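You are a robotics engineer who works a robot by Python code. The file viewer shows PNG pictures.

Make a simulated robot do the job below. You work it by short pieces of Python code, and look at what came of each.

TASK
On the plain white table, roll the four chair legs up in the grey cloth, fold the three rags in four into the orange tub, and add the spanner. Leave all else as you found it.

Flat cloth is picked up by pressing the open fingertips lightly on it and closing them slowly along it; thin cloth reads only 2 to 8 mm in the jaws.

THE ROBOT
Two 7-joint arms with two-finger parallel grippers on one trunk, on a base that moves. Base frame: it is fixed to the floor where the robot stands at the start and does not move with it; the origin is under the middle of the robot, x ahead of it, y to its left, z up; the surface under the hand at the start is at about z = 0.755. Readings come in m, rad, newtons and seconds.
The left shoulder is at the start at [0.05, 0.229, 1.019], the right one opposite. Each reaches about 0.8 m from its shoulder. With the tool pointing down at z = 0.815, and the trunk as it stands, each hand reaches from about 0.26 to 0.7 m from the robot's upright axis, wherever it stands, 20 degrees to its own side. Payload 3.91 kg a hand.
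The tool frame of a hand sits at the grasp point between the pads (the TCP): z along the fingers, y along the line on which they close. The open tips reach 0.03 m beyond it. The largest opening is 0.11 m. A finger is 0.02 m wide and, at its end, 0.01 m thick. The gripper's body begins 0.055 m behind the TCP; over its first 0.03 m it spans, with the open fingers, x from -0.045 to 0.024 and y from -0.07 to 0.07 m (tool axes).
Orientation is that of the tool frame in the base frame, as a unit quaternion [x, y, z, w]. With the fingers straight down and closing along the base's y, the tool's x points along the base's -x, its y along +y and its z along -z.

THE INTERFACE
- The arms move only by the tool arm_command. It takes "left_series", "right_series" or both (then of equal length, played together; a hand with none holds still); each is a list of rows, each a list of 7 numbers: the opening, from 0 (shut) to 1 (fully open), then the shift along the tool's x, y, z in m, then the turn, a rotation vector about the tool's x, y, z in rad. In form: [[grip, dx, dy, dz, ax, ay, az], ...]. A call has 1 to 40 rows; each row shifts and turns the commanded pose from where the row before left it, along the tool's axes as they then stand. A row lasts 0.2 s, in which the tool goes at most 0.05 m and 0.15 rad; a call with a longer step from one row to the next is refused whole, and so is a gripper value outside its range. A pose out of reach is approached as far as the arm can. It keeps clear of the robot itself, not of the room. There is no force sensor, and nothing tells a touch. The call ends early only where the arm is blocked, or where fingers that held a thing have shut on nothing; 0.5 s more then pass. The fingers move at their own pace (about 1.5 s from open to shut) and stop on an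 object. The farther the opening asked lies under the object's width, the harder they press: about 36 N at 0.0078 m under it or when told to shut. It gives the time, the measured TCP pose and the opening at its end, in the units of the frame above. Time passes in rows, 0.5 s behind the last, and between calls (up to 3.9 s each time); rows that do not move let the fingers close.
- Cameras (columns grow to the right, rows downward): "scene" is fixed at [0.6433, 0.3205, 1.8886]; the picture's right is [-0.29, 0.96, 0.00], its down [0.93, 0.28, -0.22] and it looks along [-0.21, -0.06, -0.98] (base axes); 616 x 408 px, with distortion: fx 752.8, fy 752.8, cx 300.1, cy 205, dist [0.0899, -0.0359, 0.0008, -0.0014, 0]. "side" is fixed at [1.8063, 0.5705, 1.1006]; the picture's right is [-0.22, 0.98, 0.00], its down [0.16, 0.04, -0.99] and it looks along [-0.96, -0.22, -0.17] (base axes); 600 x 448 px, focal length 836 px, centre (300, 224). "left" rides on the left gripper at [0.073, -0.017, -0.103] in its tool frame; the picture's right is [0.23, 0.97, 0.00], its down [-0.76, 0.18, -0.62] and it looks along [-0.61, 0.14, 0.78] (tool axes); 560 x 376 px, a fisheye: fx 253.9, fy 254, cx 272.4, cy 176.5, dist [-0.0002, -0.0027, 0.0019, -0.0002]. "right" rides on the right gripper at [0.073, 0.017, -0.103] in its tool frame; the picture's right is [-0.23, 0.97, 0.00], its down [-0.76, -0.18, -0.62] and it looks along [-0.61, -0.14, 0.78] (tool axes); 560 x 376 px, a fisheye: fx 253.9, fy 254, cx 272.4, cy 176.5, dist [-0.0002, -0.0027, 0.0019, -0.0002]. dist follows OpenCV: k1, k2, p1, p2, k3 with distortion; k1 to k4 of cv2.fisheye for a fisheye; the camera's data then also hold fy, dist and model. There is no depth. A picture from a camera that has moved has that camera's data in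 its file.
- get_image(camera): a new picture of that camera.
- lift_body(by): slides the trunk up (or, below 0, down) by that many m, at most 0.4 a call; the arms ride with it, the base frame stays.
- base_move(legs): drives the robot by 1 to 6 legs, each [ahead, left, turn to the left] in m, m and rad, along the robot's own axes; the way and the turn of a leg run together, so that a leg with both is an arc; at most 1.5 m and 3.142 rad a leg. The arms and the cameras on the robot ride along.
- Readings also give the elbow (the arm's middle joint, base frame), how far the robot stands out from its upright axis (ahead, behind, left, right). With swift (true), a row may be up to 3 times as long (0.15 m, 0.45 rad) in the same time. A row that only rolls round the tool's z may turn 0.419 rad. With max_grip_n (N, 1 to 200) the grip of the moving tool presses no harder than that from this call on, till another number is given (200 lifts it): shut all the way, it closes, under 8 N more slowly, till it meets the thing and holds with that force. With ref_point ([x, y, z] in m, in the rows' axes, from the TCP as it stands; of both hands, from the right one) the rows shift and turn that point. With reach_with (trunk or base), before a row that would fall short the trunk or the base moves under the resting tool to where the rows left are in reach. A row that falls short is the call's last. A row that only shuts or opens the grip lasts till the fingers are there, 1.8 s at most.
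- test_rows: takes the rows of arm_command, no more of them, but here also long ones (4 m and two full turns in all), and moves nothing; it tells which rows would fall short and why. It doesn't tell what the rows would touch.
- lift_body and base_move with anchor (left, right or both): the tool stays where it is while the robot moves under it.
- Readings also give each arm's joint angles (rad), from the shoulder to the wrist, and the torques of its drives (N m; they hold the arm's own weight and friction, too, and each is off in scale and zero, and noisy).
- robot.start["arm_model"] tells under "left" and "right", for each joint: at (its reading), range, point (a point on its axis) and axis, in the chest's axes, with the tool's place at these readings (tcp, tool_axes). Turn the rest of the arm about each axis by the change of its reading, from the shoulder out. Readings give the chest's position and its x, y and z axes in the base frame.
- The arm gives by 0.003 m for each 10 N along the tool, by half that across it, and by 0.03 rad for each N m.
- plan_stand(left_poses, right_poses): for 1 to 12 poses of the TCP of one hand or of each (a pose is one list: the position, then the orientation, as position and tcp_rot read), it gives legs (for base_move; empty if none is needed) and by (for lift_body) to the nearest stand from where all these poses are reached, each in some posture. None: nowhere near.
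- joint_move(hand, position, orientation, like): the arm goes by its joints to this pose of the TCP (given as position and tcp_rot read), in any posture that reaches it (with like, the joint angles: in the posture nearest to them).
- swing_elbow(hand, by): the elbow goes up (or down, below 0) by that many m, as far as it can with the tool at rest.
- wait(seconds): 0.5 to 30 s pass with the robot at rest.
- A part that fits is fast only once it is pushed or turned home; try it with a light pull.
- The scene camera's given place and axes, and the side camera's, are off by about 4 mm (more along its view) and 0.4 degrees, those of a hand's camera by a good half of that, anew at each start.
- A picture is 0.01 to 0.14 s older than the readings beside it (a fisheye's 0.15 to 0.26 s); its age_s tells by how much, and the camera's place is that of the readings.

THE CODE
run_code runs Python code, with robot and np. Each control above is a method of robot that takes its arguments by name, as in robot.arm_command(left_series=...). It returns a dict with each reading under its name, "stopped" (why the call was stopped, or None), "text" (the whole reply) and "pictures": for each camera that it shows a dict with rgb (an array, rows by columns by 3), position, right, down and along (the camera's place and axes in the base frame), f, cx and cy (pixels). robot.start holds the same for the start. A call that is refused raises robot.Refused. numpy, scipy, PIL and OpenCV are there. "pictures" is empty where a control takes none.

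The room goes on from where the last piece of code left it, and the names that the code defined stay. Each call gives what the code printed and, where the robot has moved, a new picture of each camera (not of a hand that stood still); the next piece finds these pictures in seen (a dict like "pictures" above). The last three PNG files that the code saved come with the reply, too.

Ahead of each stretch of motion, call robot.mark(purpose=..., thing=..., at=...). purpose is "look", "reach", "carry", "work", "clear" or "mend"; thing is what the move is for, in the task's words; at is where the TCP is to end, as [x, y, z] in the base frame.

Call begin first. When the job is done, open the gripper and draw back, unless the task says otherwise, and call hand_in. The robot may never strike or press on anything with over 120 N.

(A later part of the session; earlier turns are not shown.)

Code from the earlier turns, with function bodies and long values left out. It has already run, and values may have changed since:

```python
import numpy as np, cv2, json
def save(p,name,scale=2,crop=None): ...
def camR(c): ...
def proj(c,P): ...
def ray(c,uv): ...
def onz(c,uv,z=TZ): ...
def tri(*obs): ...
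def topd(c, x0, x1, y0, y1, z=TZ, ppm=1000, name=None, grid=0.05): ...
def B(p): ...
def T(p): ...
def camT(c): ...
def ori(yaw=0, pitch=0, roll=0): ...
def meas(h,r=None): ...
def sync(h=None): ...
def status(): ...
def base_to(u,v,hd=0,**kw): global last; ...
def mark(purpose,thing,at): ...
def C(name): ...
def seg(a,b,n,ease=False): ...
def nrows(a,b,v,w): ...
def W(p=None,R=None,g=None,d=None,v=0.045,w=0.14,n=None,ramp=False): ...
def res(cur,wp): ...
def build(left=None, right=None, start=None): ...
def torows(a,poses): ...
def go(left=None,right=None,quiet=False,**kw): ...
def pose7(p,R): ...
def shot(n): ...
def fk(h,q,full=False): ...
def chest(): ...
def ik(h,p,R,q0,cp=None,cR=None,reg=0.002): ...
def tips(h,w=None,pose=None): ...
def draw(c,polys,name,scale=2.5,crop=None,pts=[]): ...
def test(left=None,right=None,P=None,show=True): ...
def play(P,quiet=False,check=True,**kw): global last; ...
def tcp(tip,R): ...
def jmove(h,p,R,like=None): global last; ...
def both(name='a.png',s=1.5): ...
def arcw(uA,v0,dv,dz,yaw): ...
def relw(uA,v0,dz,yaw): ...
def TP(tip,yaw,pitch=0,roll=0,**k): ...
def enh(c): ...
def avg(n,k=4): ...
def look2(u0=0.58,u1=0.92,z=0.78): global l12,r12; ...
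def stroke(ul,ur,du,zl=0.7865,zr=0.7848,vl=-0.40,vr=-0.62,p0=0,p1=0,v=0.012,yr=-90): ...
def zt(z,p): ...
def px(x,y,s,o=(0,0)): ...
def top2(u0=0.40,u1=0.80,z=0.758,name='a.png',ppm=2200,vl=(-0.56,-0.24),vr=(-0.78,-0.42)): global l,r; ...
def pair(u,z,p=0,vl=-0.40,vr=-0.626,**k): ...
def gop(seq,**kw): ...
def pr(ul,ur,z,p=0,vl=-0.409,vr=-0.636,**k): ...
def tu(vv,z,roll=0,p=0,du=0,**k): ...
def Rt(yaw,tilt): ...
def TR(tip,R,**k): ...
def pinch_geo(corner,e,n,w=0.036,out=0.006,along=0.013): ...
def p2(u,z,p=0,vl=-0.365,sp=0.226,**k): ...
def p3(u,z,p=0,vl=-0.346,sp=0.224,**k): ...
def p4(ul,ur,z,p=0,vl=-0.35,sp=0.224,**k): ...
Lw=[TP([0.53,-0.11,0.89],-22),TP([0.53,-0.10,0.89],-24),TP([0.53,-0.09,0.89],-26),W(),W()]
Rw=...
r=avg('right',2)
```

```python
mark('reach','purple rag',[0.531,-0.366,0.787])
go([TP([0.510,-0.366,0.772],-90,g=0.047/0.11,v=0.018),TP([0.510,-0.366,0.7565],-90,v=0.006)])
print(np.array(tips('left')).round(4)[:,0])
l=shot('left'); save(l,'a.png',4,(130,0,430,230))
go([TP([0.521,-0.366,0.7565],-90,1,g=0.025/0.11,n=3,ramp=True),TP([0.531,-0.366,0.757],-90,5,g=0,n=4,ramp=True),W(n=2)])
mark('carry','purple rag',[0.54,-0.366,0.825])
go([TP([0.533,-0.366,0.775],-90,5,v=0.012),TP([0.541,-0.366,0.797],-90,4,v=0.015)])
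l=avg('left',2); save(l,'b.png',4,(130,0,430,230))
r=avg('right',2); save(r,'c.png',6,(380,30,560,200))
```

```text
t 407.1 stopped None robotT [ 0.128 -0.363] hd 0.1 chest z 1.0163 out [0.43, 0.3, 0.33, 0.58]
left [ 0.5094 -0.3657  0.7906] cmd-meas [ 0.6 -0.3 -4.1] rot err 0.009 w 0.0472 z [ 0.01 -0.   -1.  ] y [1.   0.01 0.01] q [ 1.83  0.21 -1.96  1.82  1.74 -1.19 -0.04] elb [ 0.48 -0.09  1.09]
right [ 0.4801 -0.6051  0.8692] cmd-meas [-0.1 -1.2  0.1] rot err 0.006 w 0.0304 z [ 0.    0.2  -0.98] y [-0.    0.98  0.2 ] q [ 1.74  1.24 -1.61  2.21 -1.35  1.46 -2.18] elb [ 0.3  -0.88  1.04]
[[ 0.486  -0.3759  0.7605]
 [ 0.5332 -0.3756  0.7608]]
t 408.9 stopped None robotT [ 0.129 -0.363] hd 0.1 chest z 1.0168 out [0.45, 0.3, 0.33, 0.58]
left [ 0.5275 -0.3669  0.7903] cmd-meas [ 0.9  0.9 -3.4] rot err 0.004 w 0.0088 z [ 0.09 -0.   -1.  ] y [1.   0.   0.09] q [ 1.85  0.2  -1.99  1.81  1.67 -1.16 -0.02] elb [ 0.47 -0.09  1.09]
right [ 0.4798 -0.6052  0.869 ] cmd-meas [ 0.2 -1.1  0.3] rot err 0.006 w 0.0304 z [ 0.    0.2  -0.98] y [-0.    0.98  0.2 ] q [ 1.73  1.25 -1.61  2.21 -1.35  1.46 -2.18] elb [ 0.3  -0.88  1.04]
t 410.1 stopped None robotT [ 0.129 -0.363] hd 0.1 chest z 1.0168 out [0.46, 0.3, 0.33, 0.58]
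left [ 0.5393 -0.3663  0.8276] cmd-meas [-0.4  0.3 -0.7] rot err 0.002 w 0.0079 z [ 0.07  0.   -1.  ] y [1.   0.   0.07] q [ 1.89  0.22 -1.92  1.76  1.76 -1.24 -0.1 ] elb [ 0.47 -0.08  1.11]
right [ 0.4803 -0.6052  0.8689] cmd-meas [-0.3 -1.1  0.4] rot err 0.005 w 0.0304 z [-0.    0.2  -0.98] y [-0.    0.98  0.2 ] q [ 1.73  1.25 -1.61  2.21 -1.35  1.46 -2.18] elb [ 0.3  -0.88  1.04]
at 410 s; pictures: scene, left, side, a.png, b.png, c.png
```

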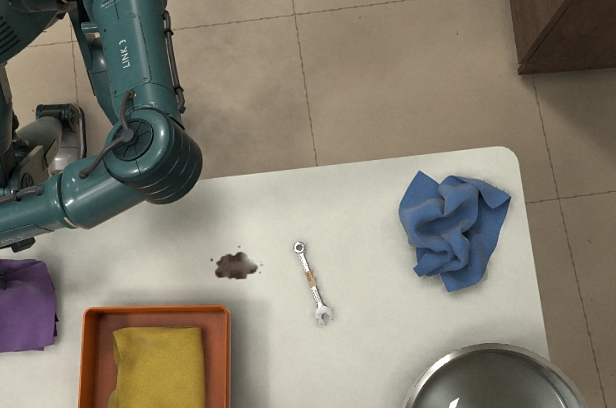

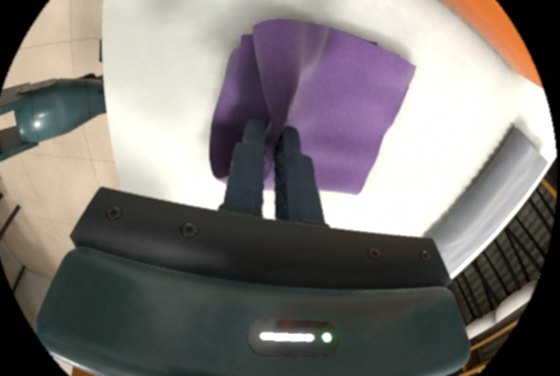

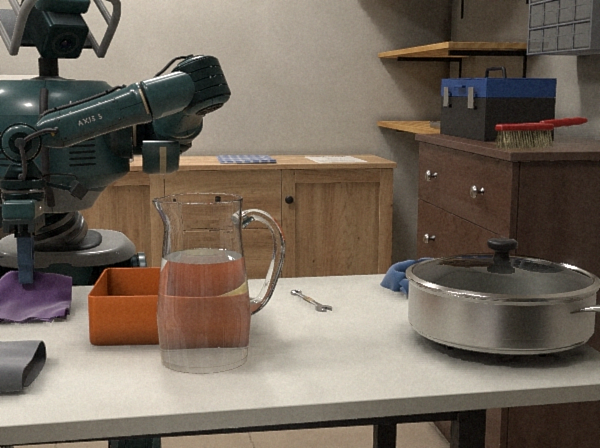

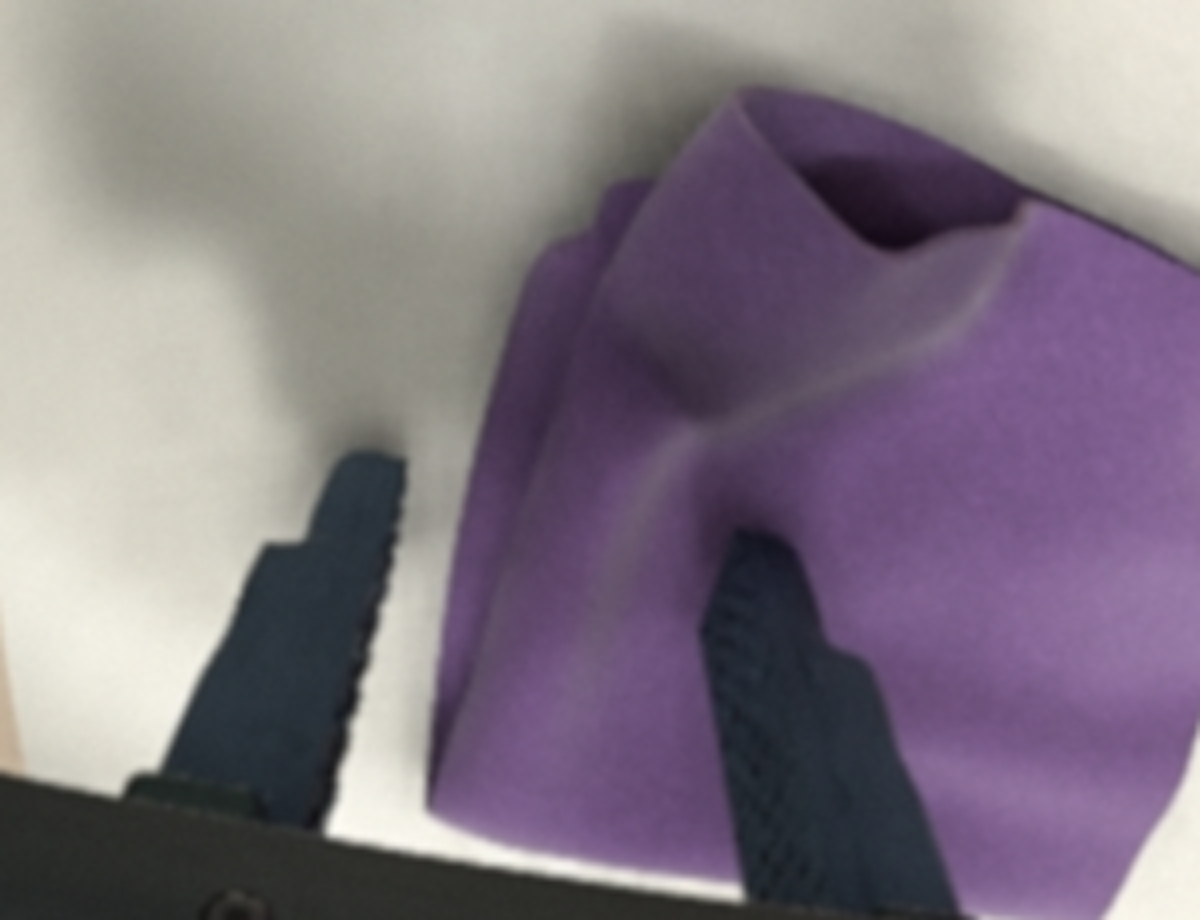

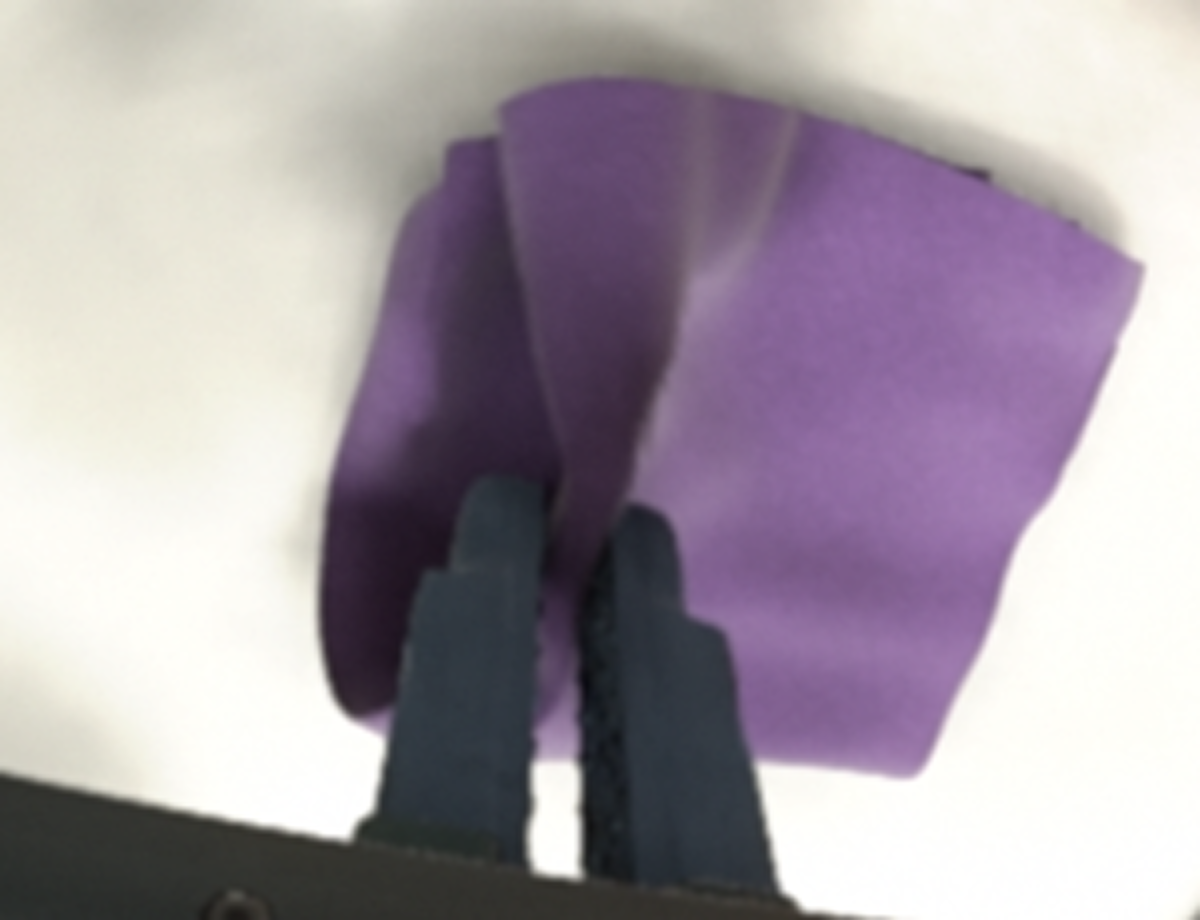

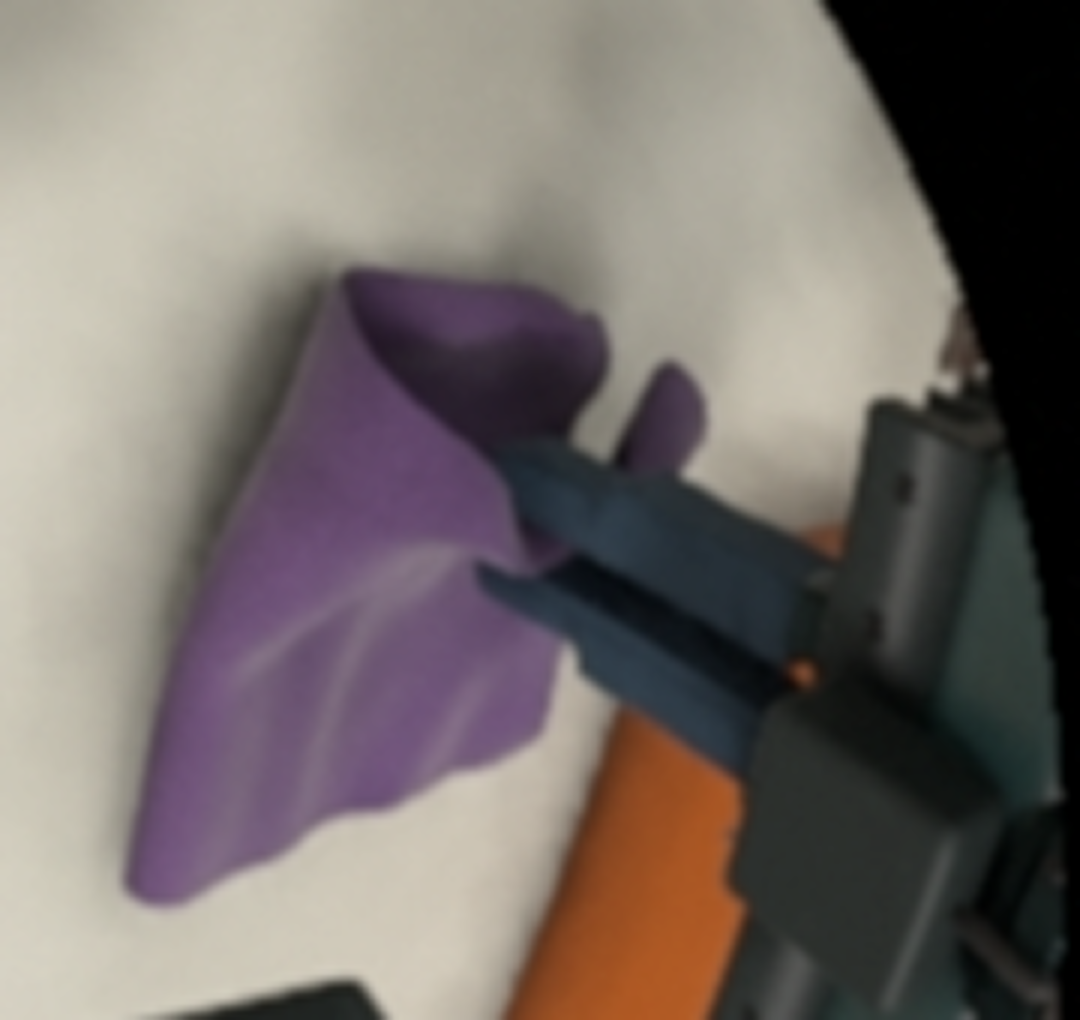

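```python
mark('mend','purple rag',[0.52,-0.15,0.92])
go([TP([0.530,-0.366,0.778],-90,8,v=0.014),TP([0.521,-0.366,0.771],-90,12,v=0.01),TP([0.506,-0.366,0.771],-90,6,g=0.03/0.11,n=3,ramp=True),TP([0.478,-0.366,0.771],-90,0,v=0.013),TP([0.476,-0.362,0.805],-88,0,v=0.025)],quiet=True)
mark('reach','purple rag',[0.565,-0.42,0.835])
go([TP([0.485,-0.30,0.86],-70),TP([0.50,-0.20,0.89],-45),TP([0.51,-0.15,0.89],-35)],
   [TP([0.50,-0.58,0.84],0,0,10),TP([0.545,-0.48,0.83],0,0,5,g=0.04/0.11),TP([0.563,-0.425,0.803],0,0,1)])
top2(0.46,0.68,z=0.766,vl=(-0.50,-0.26),vr=(-0.50,-0.26),ppm=3400,name='a.png')
both('b.png',1.6)
save(enh(avg('side',3)),'c.png',8,crop=(0,260,110,350))
```

```text
t 415.4 stopped None robotT [ 0.129 -0.363] hd 0.1 chest z 1.0168 out [0.48, 0.3, 0.53, 0.4]
left [ 0.5097 -0.1499  0.9197] cmd-meas [ 0.3 -0.1  0.3] rot err 0.003 w 0.0299 z [-0. -0. -1.] y [ 0.57  0.82 -0.  ] q [ 2.23  0.91 -2.03  2.07  1.95 -1.46  0.44] elb [0.34 0.1  1.14]
right [ 0.563  -0.4246  0.8316] cmd-meas [-0.  -0.9  1.4] rot err 0.003 w 0.0405 z [-0.    0.02 -1.  ] y [-0.    1.    0.02] q [ 1.7   0.45 -1.71  1.76 -1.46  1.45 -1.85] elb [ 0.46 -0.71  1.05]
at 415 s; pictures: scene, right, left, side, a.png, b.png, c.png
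```

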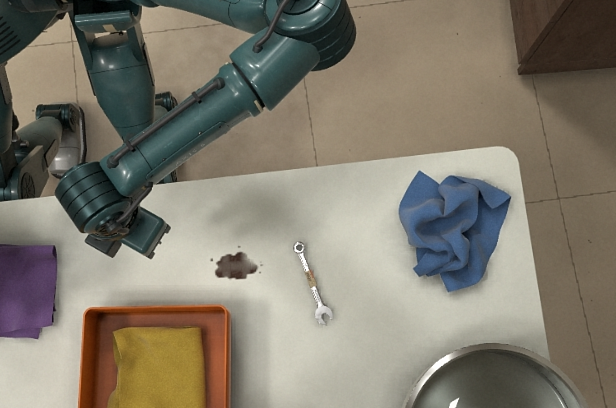

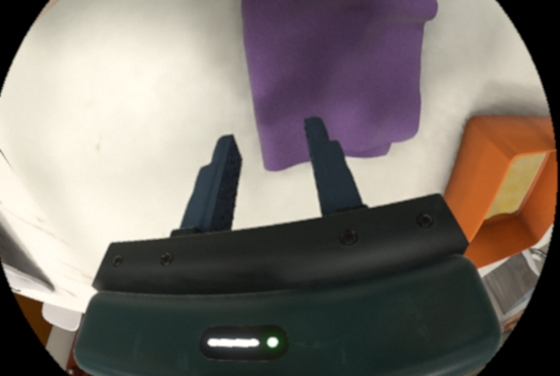

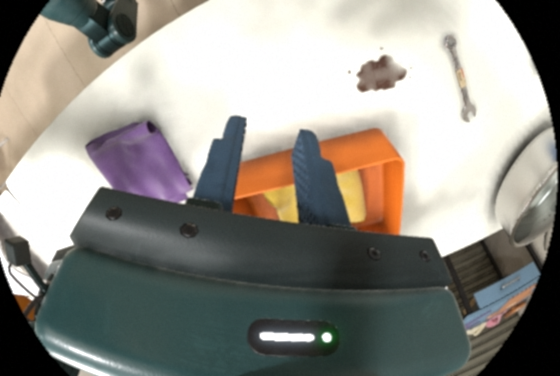

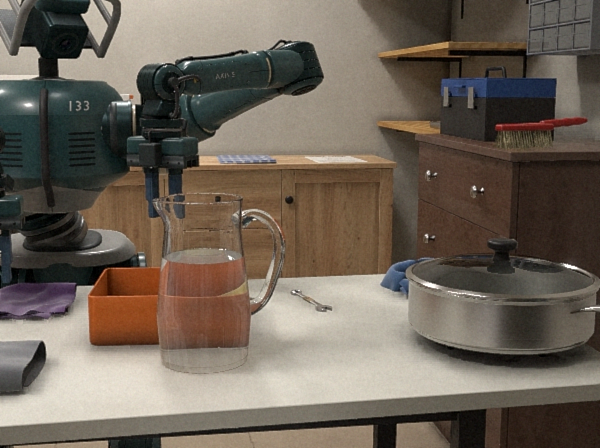

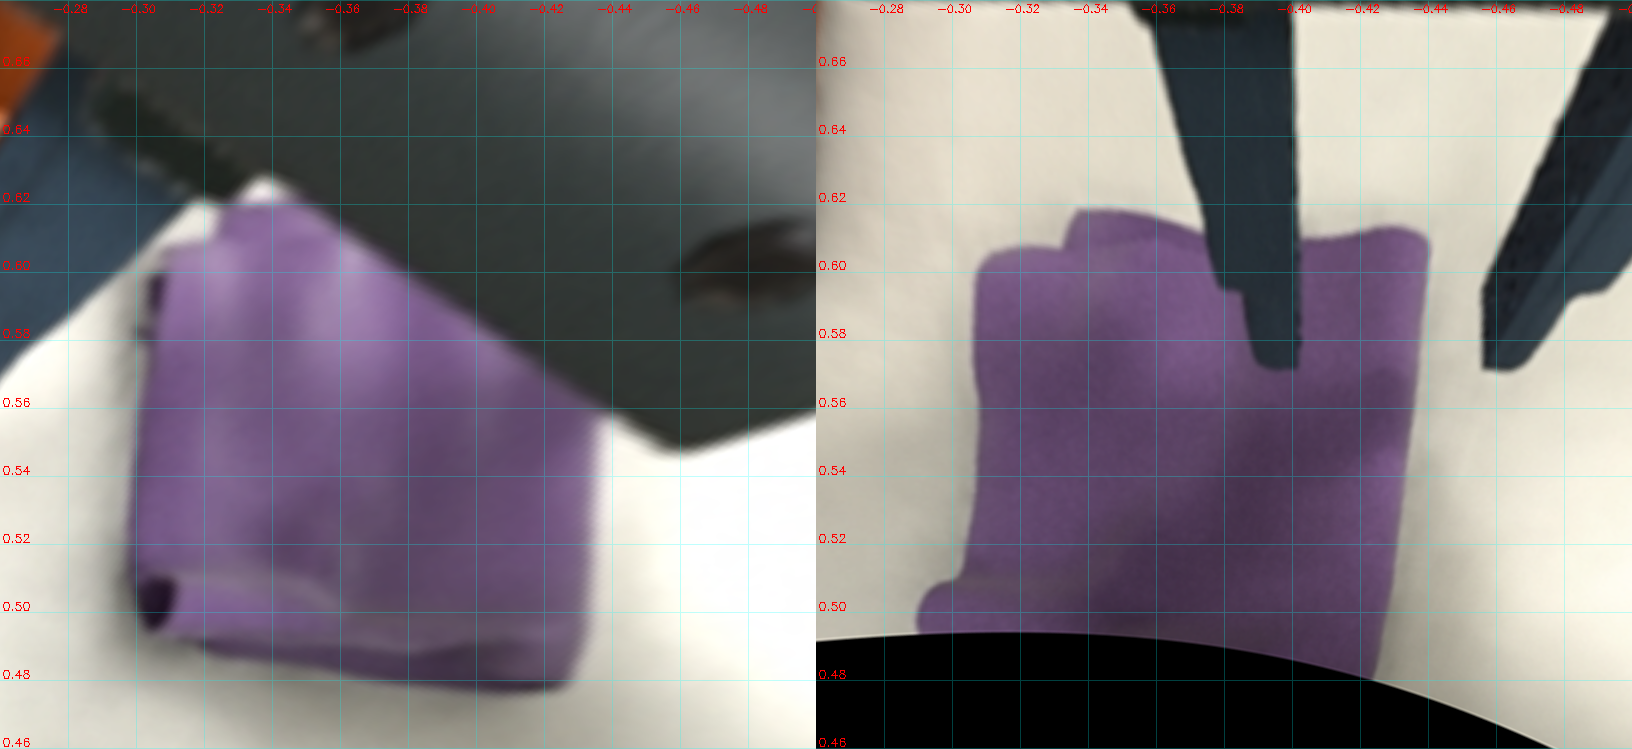

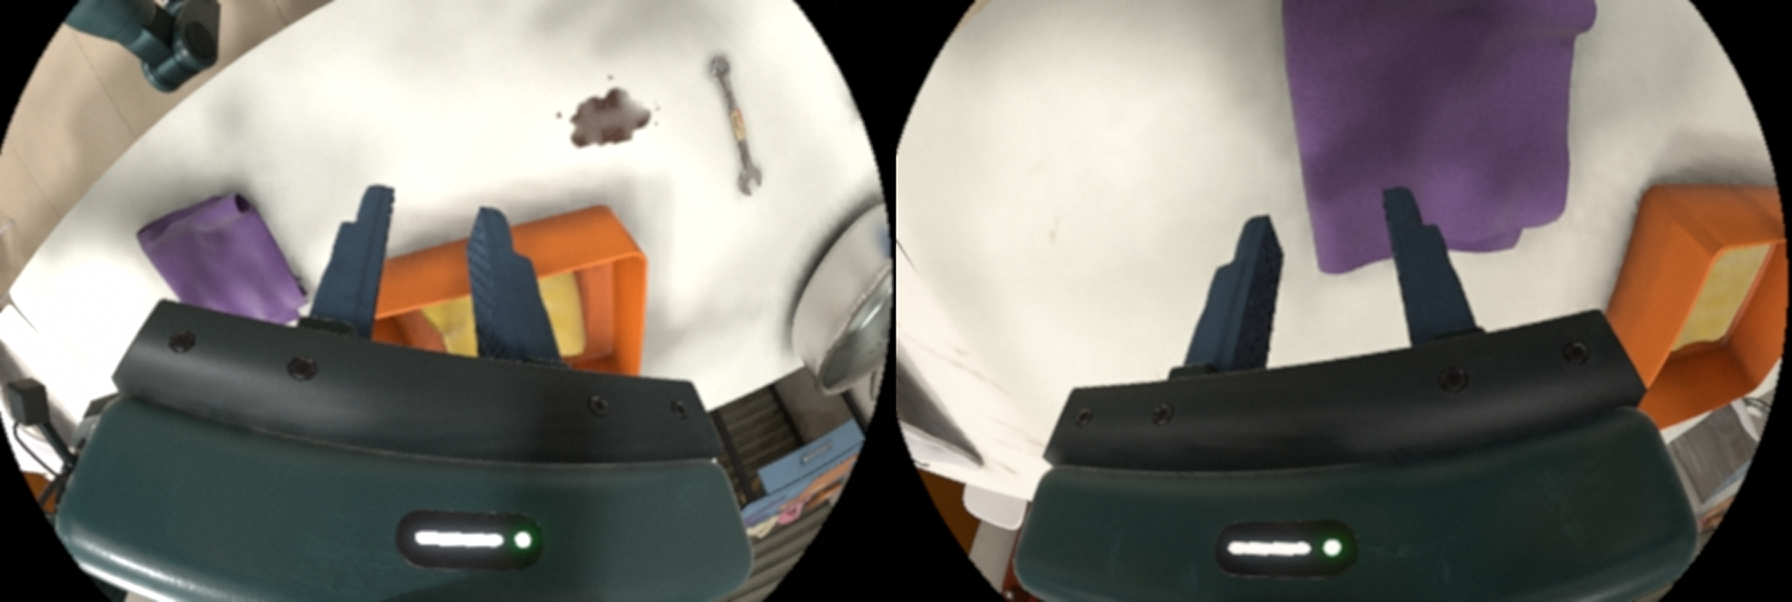

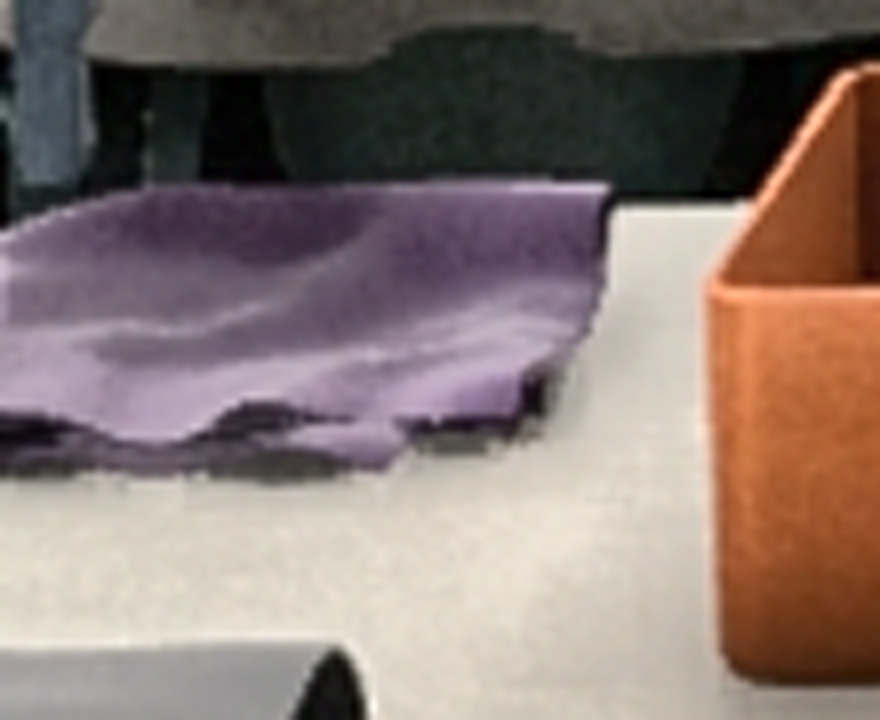

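```python
mark('reach','purple rag',[0.549,-0.41,0.787])
go(right=[TP([0.549,-0.423,0.78],-7,0,3,g=0.033/0.11,v=0.018),TP([0.547,-0.423,0.766],-7,0,3,v=0.012),TP([0.547,-0.423,0.7555],-7,0,3,v=0.006)])
r=shot('right'); save(r,'a.png',4,(130,0,430,230))
go(right=[TP([0.548,-0.417,0.7555],-7,0,5,g=0.017/0.11,n=3,ramp=True),TP([0.549,-0.410,0.756],-7,0,10,g=0,n=3,ramp=True),W(n=2)])
mark('carry','purple rag',[0.55,-0.395,0.84])
go(right=[TP([0.549,-0.408,0.778],-7,0,9,v=0.012),TP([0.551,-0.395,0.81],-7,0,6,v=0.018)])
r=avg('right',2); save(r,'b.png',4,(130,0,430,230))
save(enh(avg('side',3)),'c.png',8,crop=(0,230,110,350))
```

```text
t 416.9 stopped None robotT [ 0.129 -0.363] hd 0.1 chest z 1.0169 out [0.46, 0.3, 0.53, 0.41]
left [ 0.5094 -0.1502  0.92  ] cmd-meas [0.6 0.2 0. ] rot err 0.002 w 0.0299 z [-0. -0. -1.] y [ 0.57  0.82 -0.  ] q [ 2.23  0.91 -2.03  2.07  1.95 -1.46  0.44] elb [0.34 0.1  1.13]
right [ 0.5469 -0.4236  0.7869] cmd-meas [ 0.1 -0.9 -1.4] rot err 0.009 w 0.0324 z [ 0.01  0.05 -1.  ] y [0.12 0.99 0.05] q [ 1.62  0.48 -1.76  1.83 -1.56  1.35 -1.68] elb [ 0.46 -0.72  1.03]
t 418.5 stopped None robotT [ 0.129 -0.363] hd 0.1 chest z 1.0168 out [0.47, 0.3, 0.53, 0.43]
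left [ 0.5094 -0.1501  0.9198] cmd-meas [0.6 0.1 0.2] rot err 0.002 w 0.0299 z [-0. -0. -1.] y [ 0.57  0.82 -0.  ] q [ 2.23  0.91 -2.03  2.07  1.95 -1.46  0.44] elb [0.34 0.1  1.13]
right [ 0.5498 -0.4145  0.7872] cmd-meas [-0.8 -0.7 -1.7] rot err 0.004 w 0.0058 z [ 0.    0.17 -0.99] y [0.12 0.98 0.17] q [ 1.58  0.52 -1.72  1.84 -1.56  1.26 -1.71] elb [ 0.46 -0.73  1.02]
t 419.7 stopped None robotT [ 0.129 -0.363] hd 0.1 chest z 1.016 out [0.47, 0.3, 0.53, 0.4]
left [ 0.5098 -0.1501  0.9198] cmd-meas [0.2 0.1 0.2] rot err 0.002 w 0.0299 z [-0. -0. -1.] y [ 0.57  0.82 -0.  ] q [ 2.23  0.91 -2.03  2.07  1.96 -1.46  0.44] elb [0.34 0.1  1.13]
right [ 0.5515 -0.3973  0.8396] cmd-meas [-0.5 -0.8  0.2] rot err 0.005 w 0.0038 z [-0.   0.1 -1. ] y [0.12 0.99 0.1 ] q [ 1.7   0.43 -1.69  1.78 -1.44  1.39 -1.68] elb [ 0.47 -0.7   1.05]
at 420 s; pictures: scene, right, side, a.png, b.png, c.png
```

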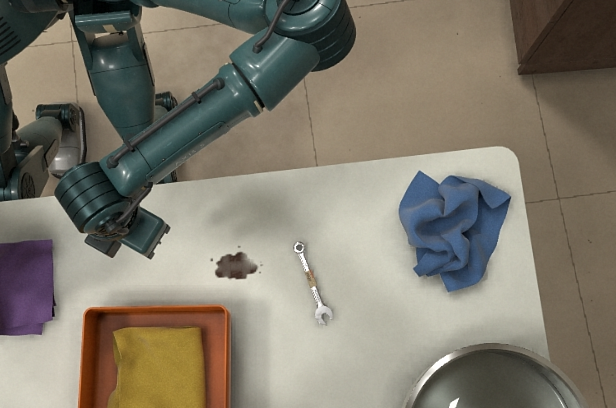

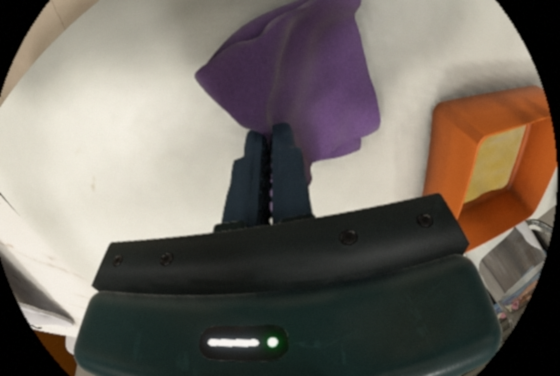

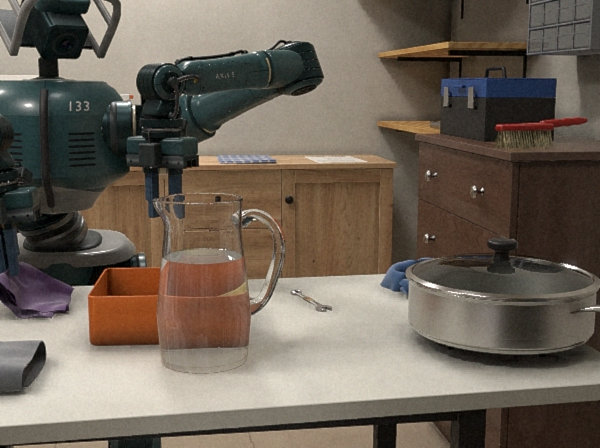

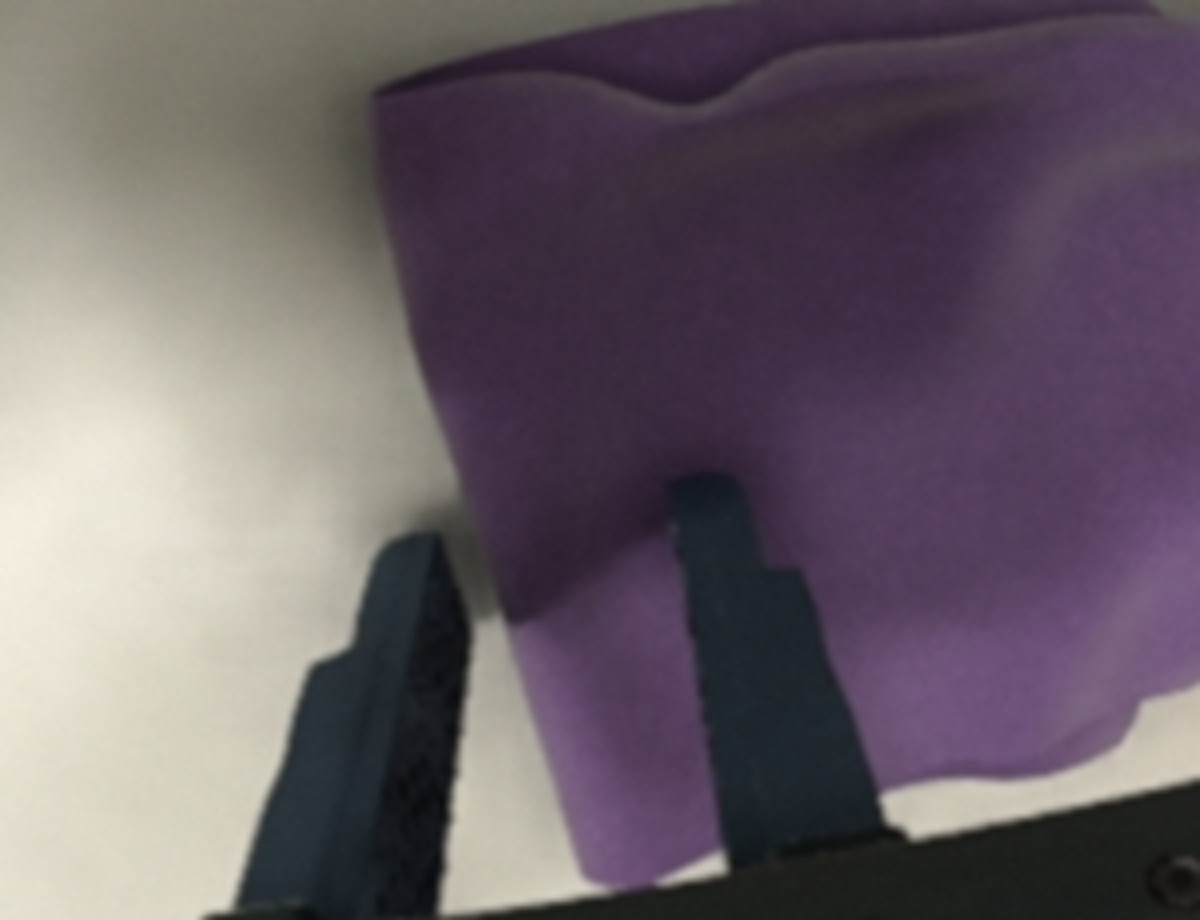

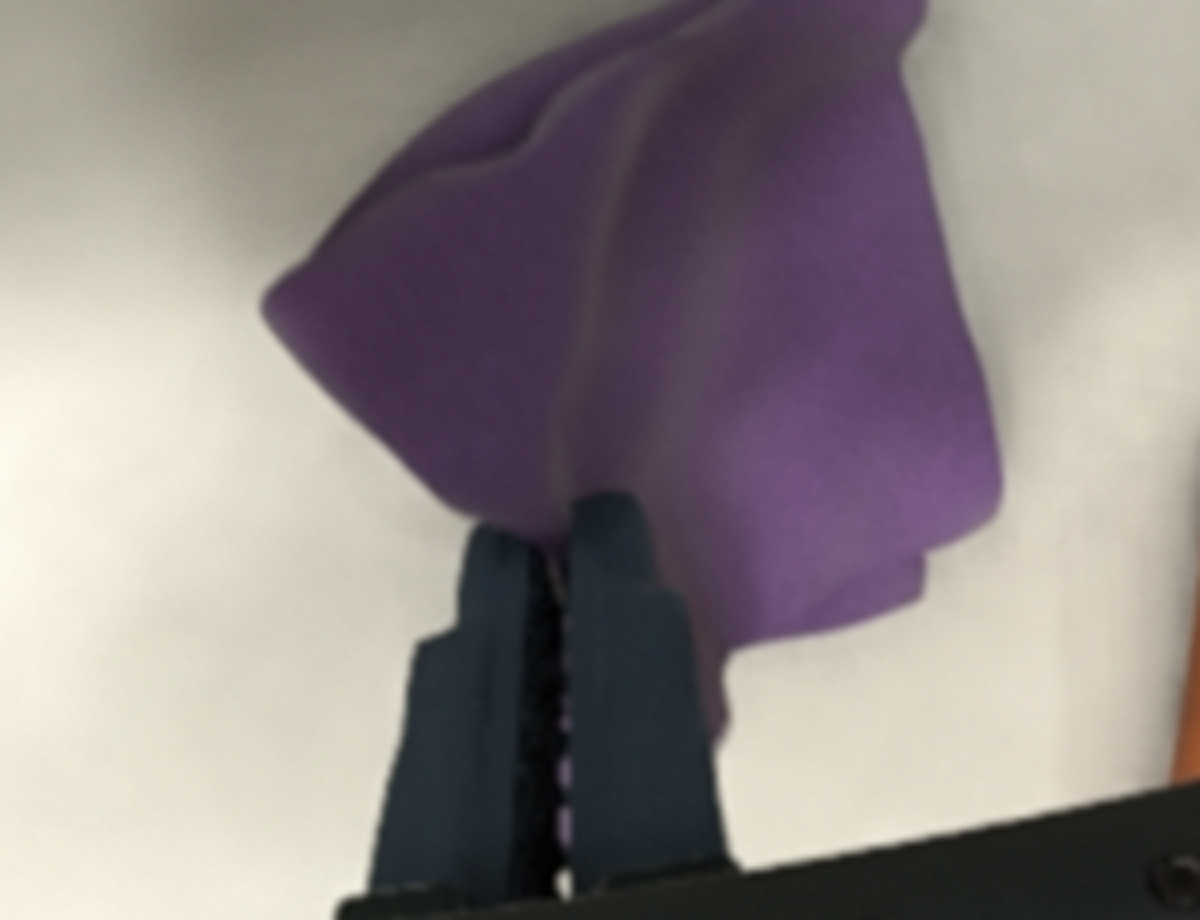

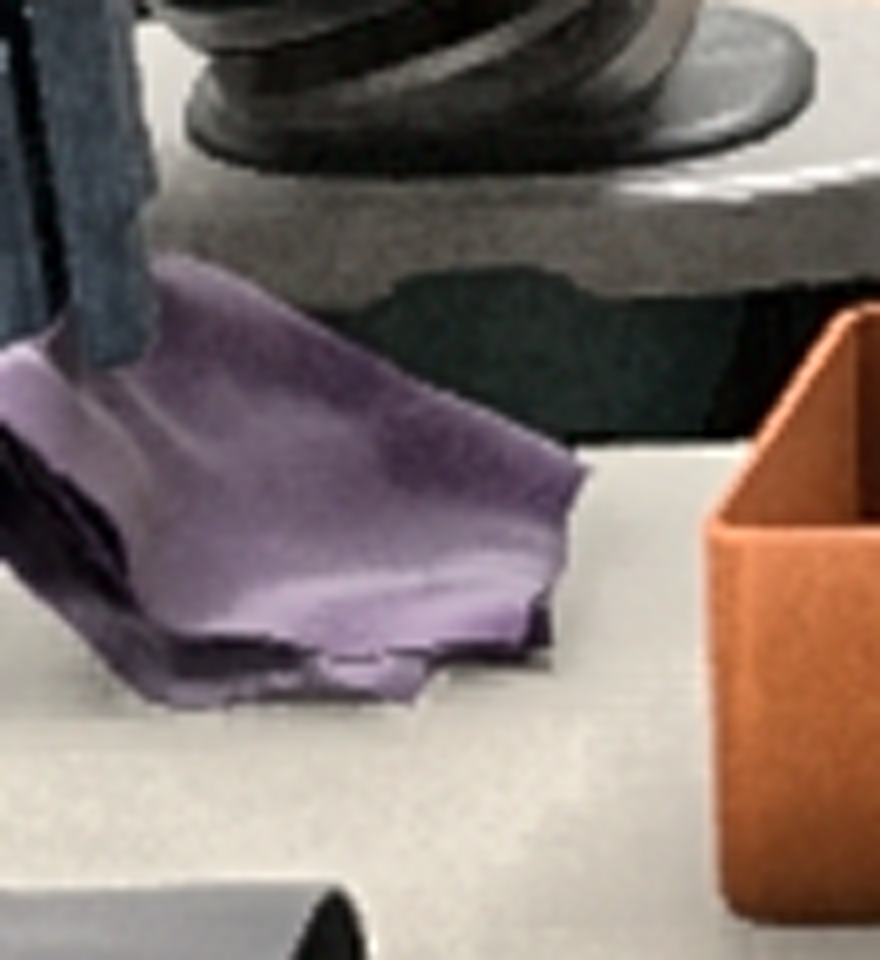

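```python
mark('carry','purple rag',[0.62,-0.37,0.99])
go([W(),TP([0.50,-0.12,0.90],-40,g=0.036/0.11)],[TP([0.555,-0.365,0.875],-7,0,6,v=0.025),TP([0.62,-0.365,0.965],-5,0,8,v=0.035)])
r=avg('right',2); save(r,'a.png',4,(130,0,430,230))
save(enh(avg('side',3)),'c.png',6,crop=(0,130,130,330))
l=avg('left',2); save(l,'b.png',3)
```

```text
t 421.7 stopped None robotT [ 0.129 -0.363] hd 0.1 chest z 1.016 out [0.54, 0.3, 0.55, 0.34]
left [ 0.4999 -0.1203  0.9304] cmd-meas [ 0.1  0.3 -0.4] rot err 0.003 w 0.0358 z [ 0. -0. -1.] y [ 0.64  0.77 -0.  ] q [ 2.26  1.02 -2.02  2.09  1.95 -1.54  0.29] elb [0.32 0.12 1.12]
right [ 0.6193 -0.3678  0.9942] cmd-meas [ 0.7 -1.4  0.5] rot err 0.007 w 0.0038 z [ 0.    0.13 -0.99] y [0.08 0.99 0.13] q [ 1.89  0.23 -1.5   1.29 -1.25  1.67 -1.95] elb [ 0.47 -0.64  1.11]
at 423 s; pictures: scene, right, left, side, a.png, c.png, b.png
```

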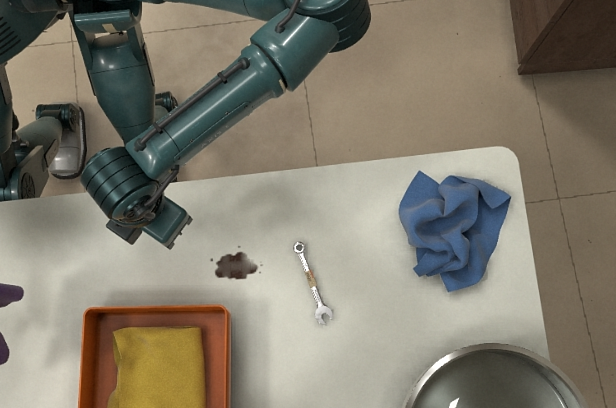

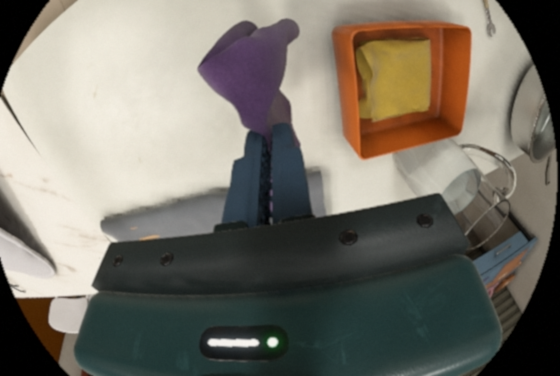

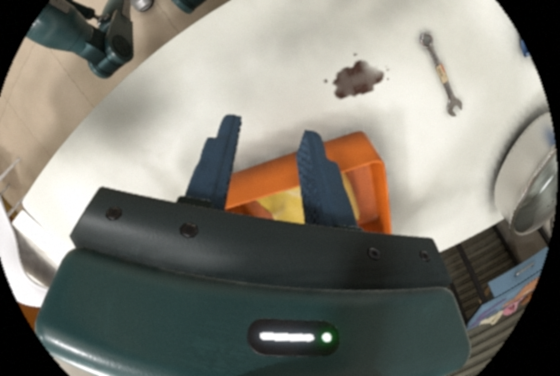

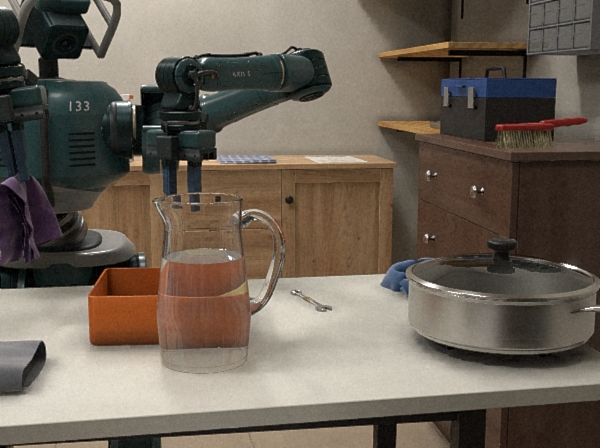

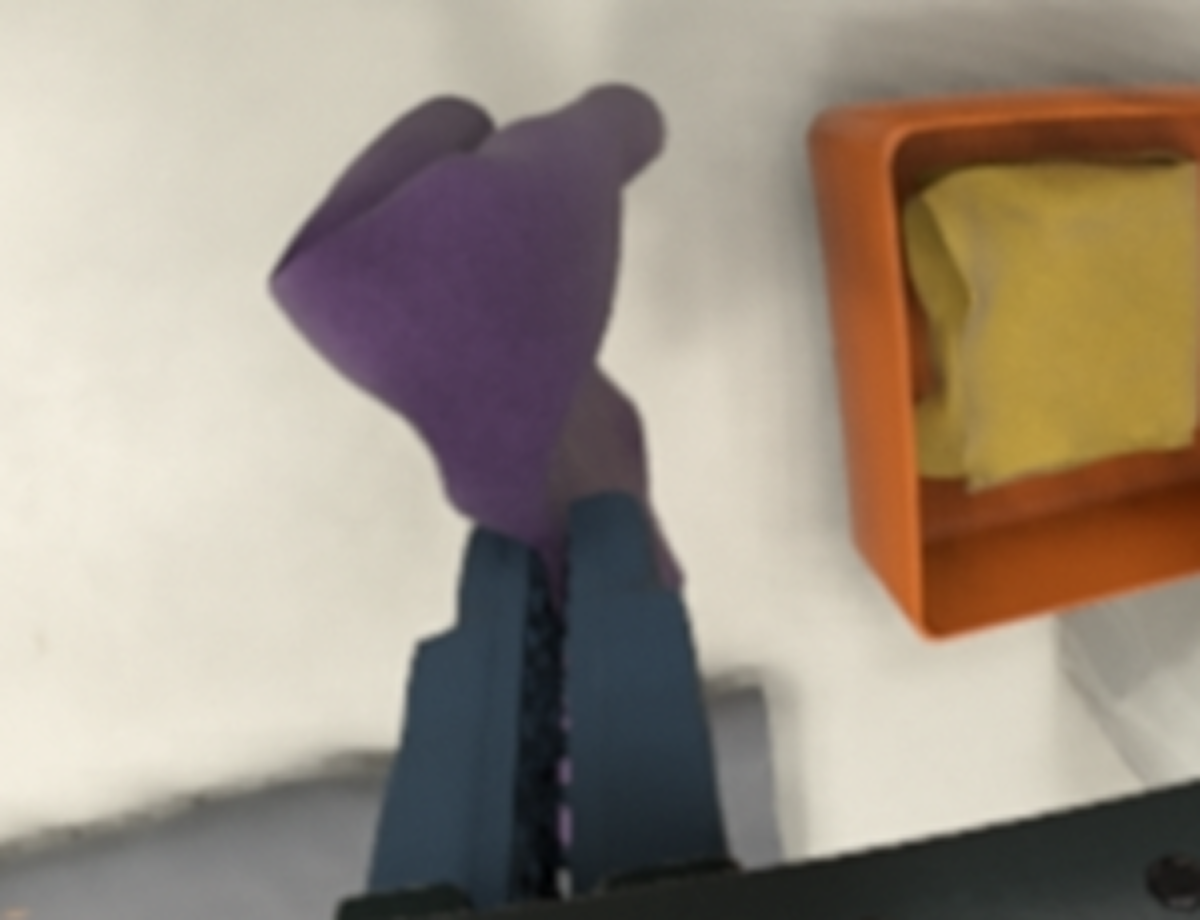

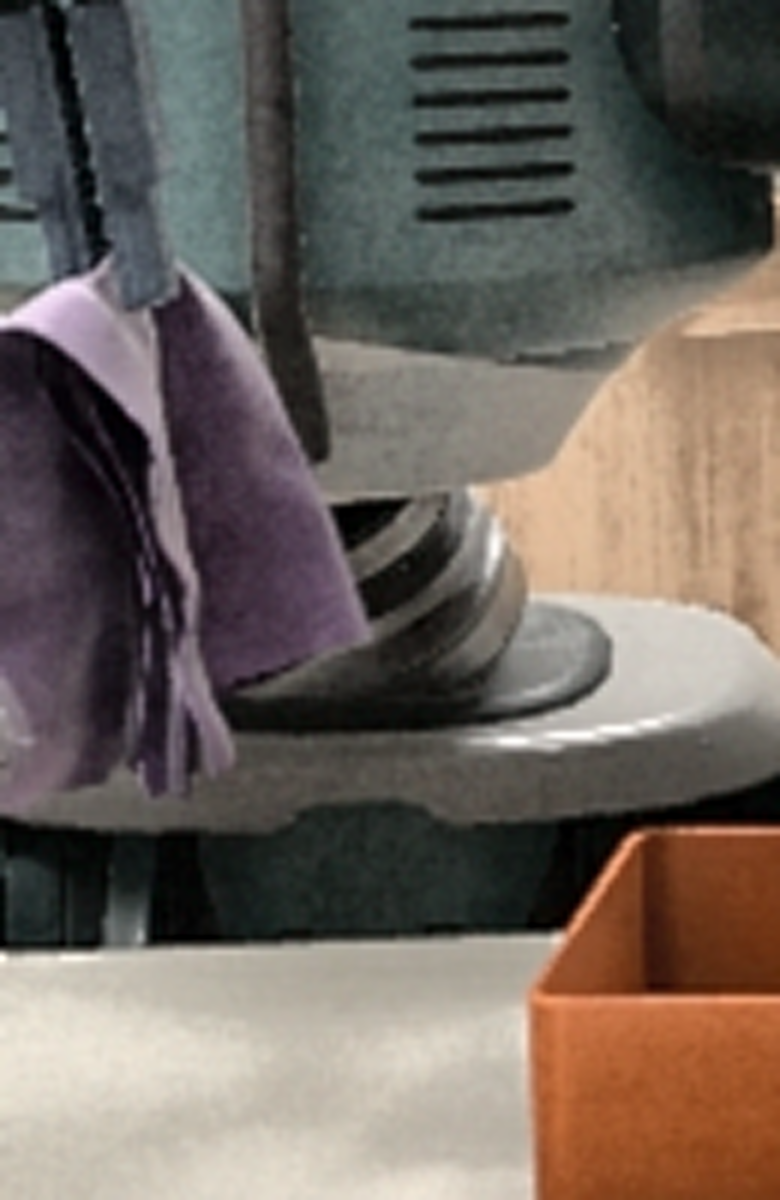

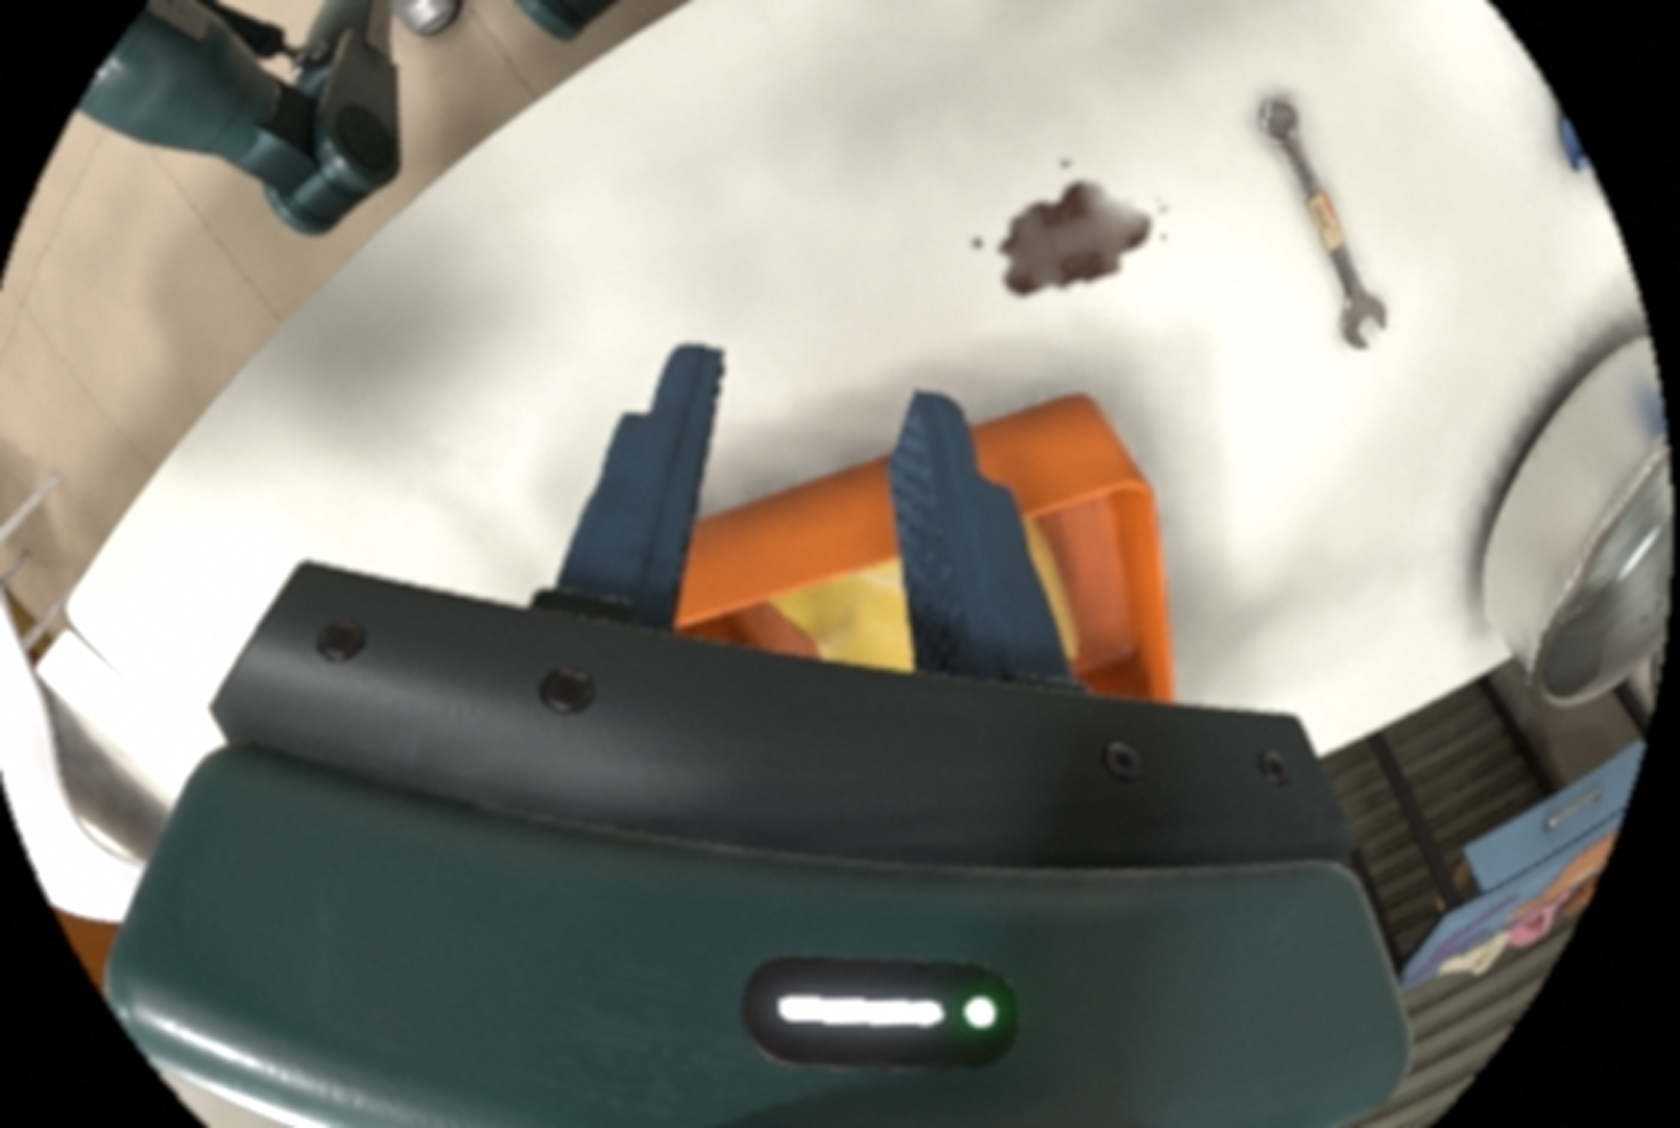

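```python
mark('carry','purple rag',[0.62,-0.09,0.99])
base_to(0.127,-0.085); status()
r=avg('right',2); save(r,'a.png',3)
save(enh(avg('side',3)),'c.png',6,crop=(90,130,290,360))
save(avg('scene',2),'b.png',4,(40,200,300,408))
```

```text
t 426.1 stopped None robotT [ 0.122 -0.089] hd -0.0 chest z 1.016 out [0.54, 0.3, 0.55, 0.34]
left [0.4992 0.1521 0.9305] cmd-meas [0. 0. 0.] rot err 0.000 w 0.0358 z [ 0. -0. -1.] y [ 0.64  0.77 -0.  ] q [ 2.26  1.02 -2.02  2.09  1.95 -1.54  0.29] elb [0.32 0.39 1.12]
right [ 0.6186 -0.0955  0.994 ] cmd-meas [0. 0. 0.] rot err 0.000 w 0.0038 z [ 0.    0.13 -0.99] y [0.09 0.99 0.13] q [ 1.88  0.23 -1.5   1.29 -1.25  1.67 -1.95] elb [ 0.47 -0.37  1.11]
at 428 s; pictures: scene, right, left, side, a.png, c.png, b.png
```

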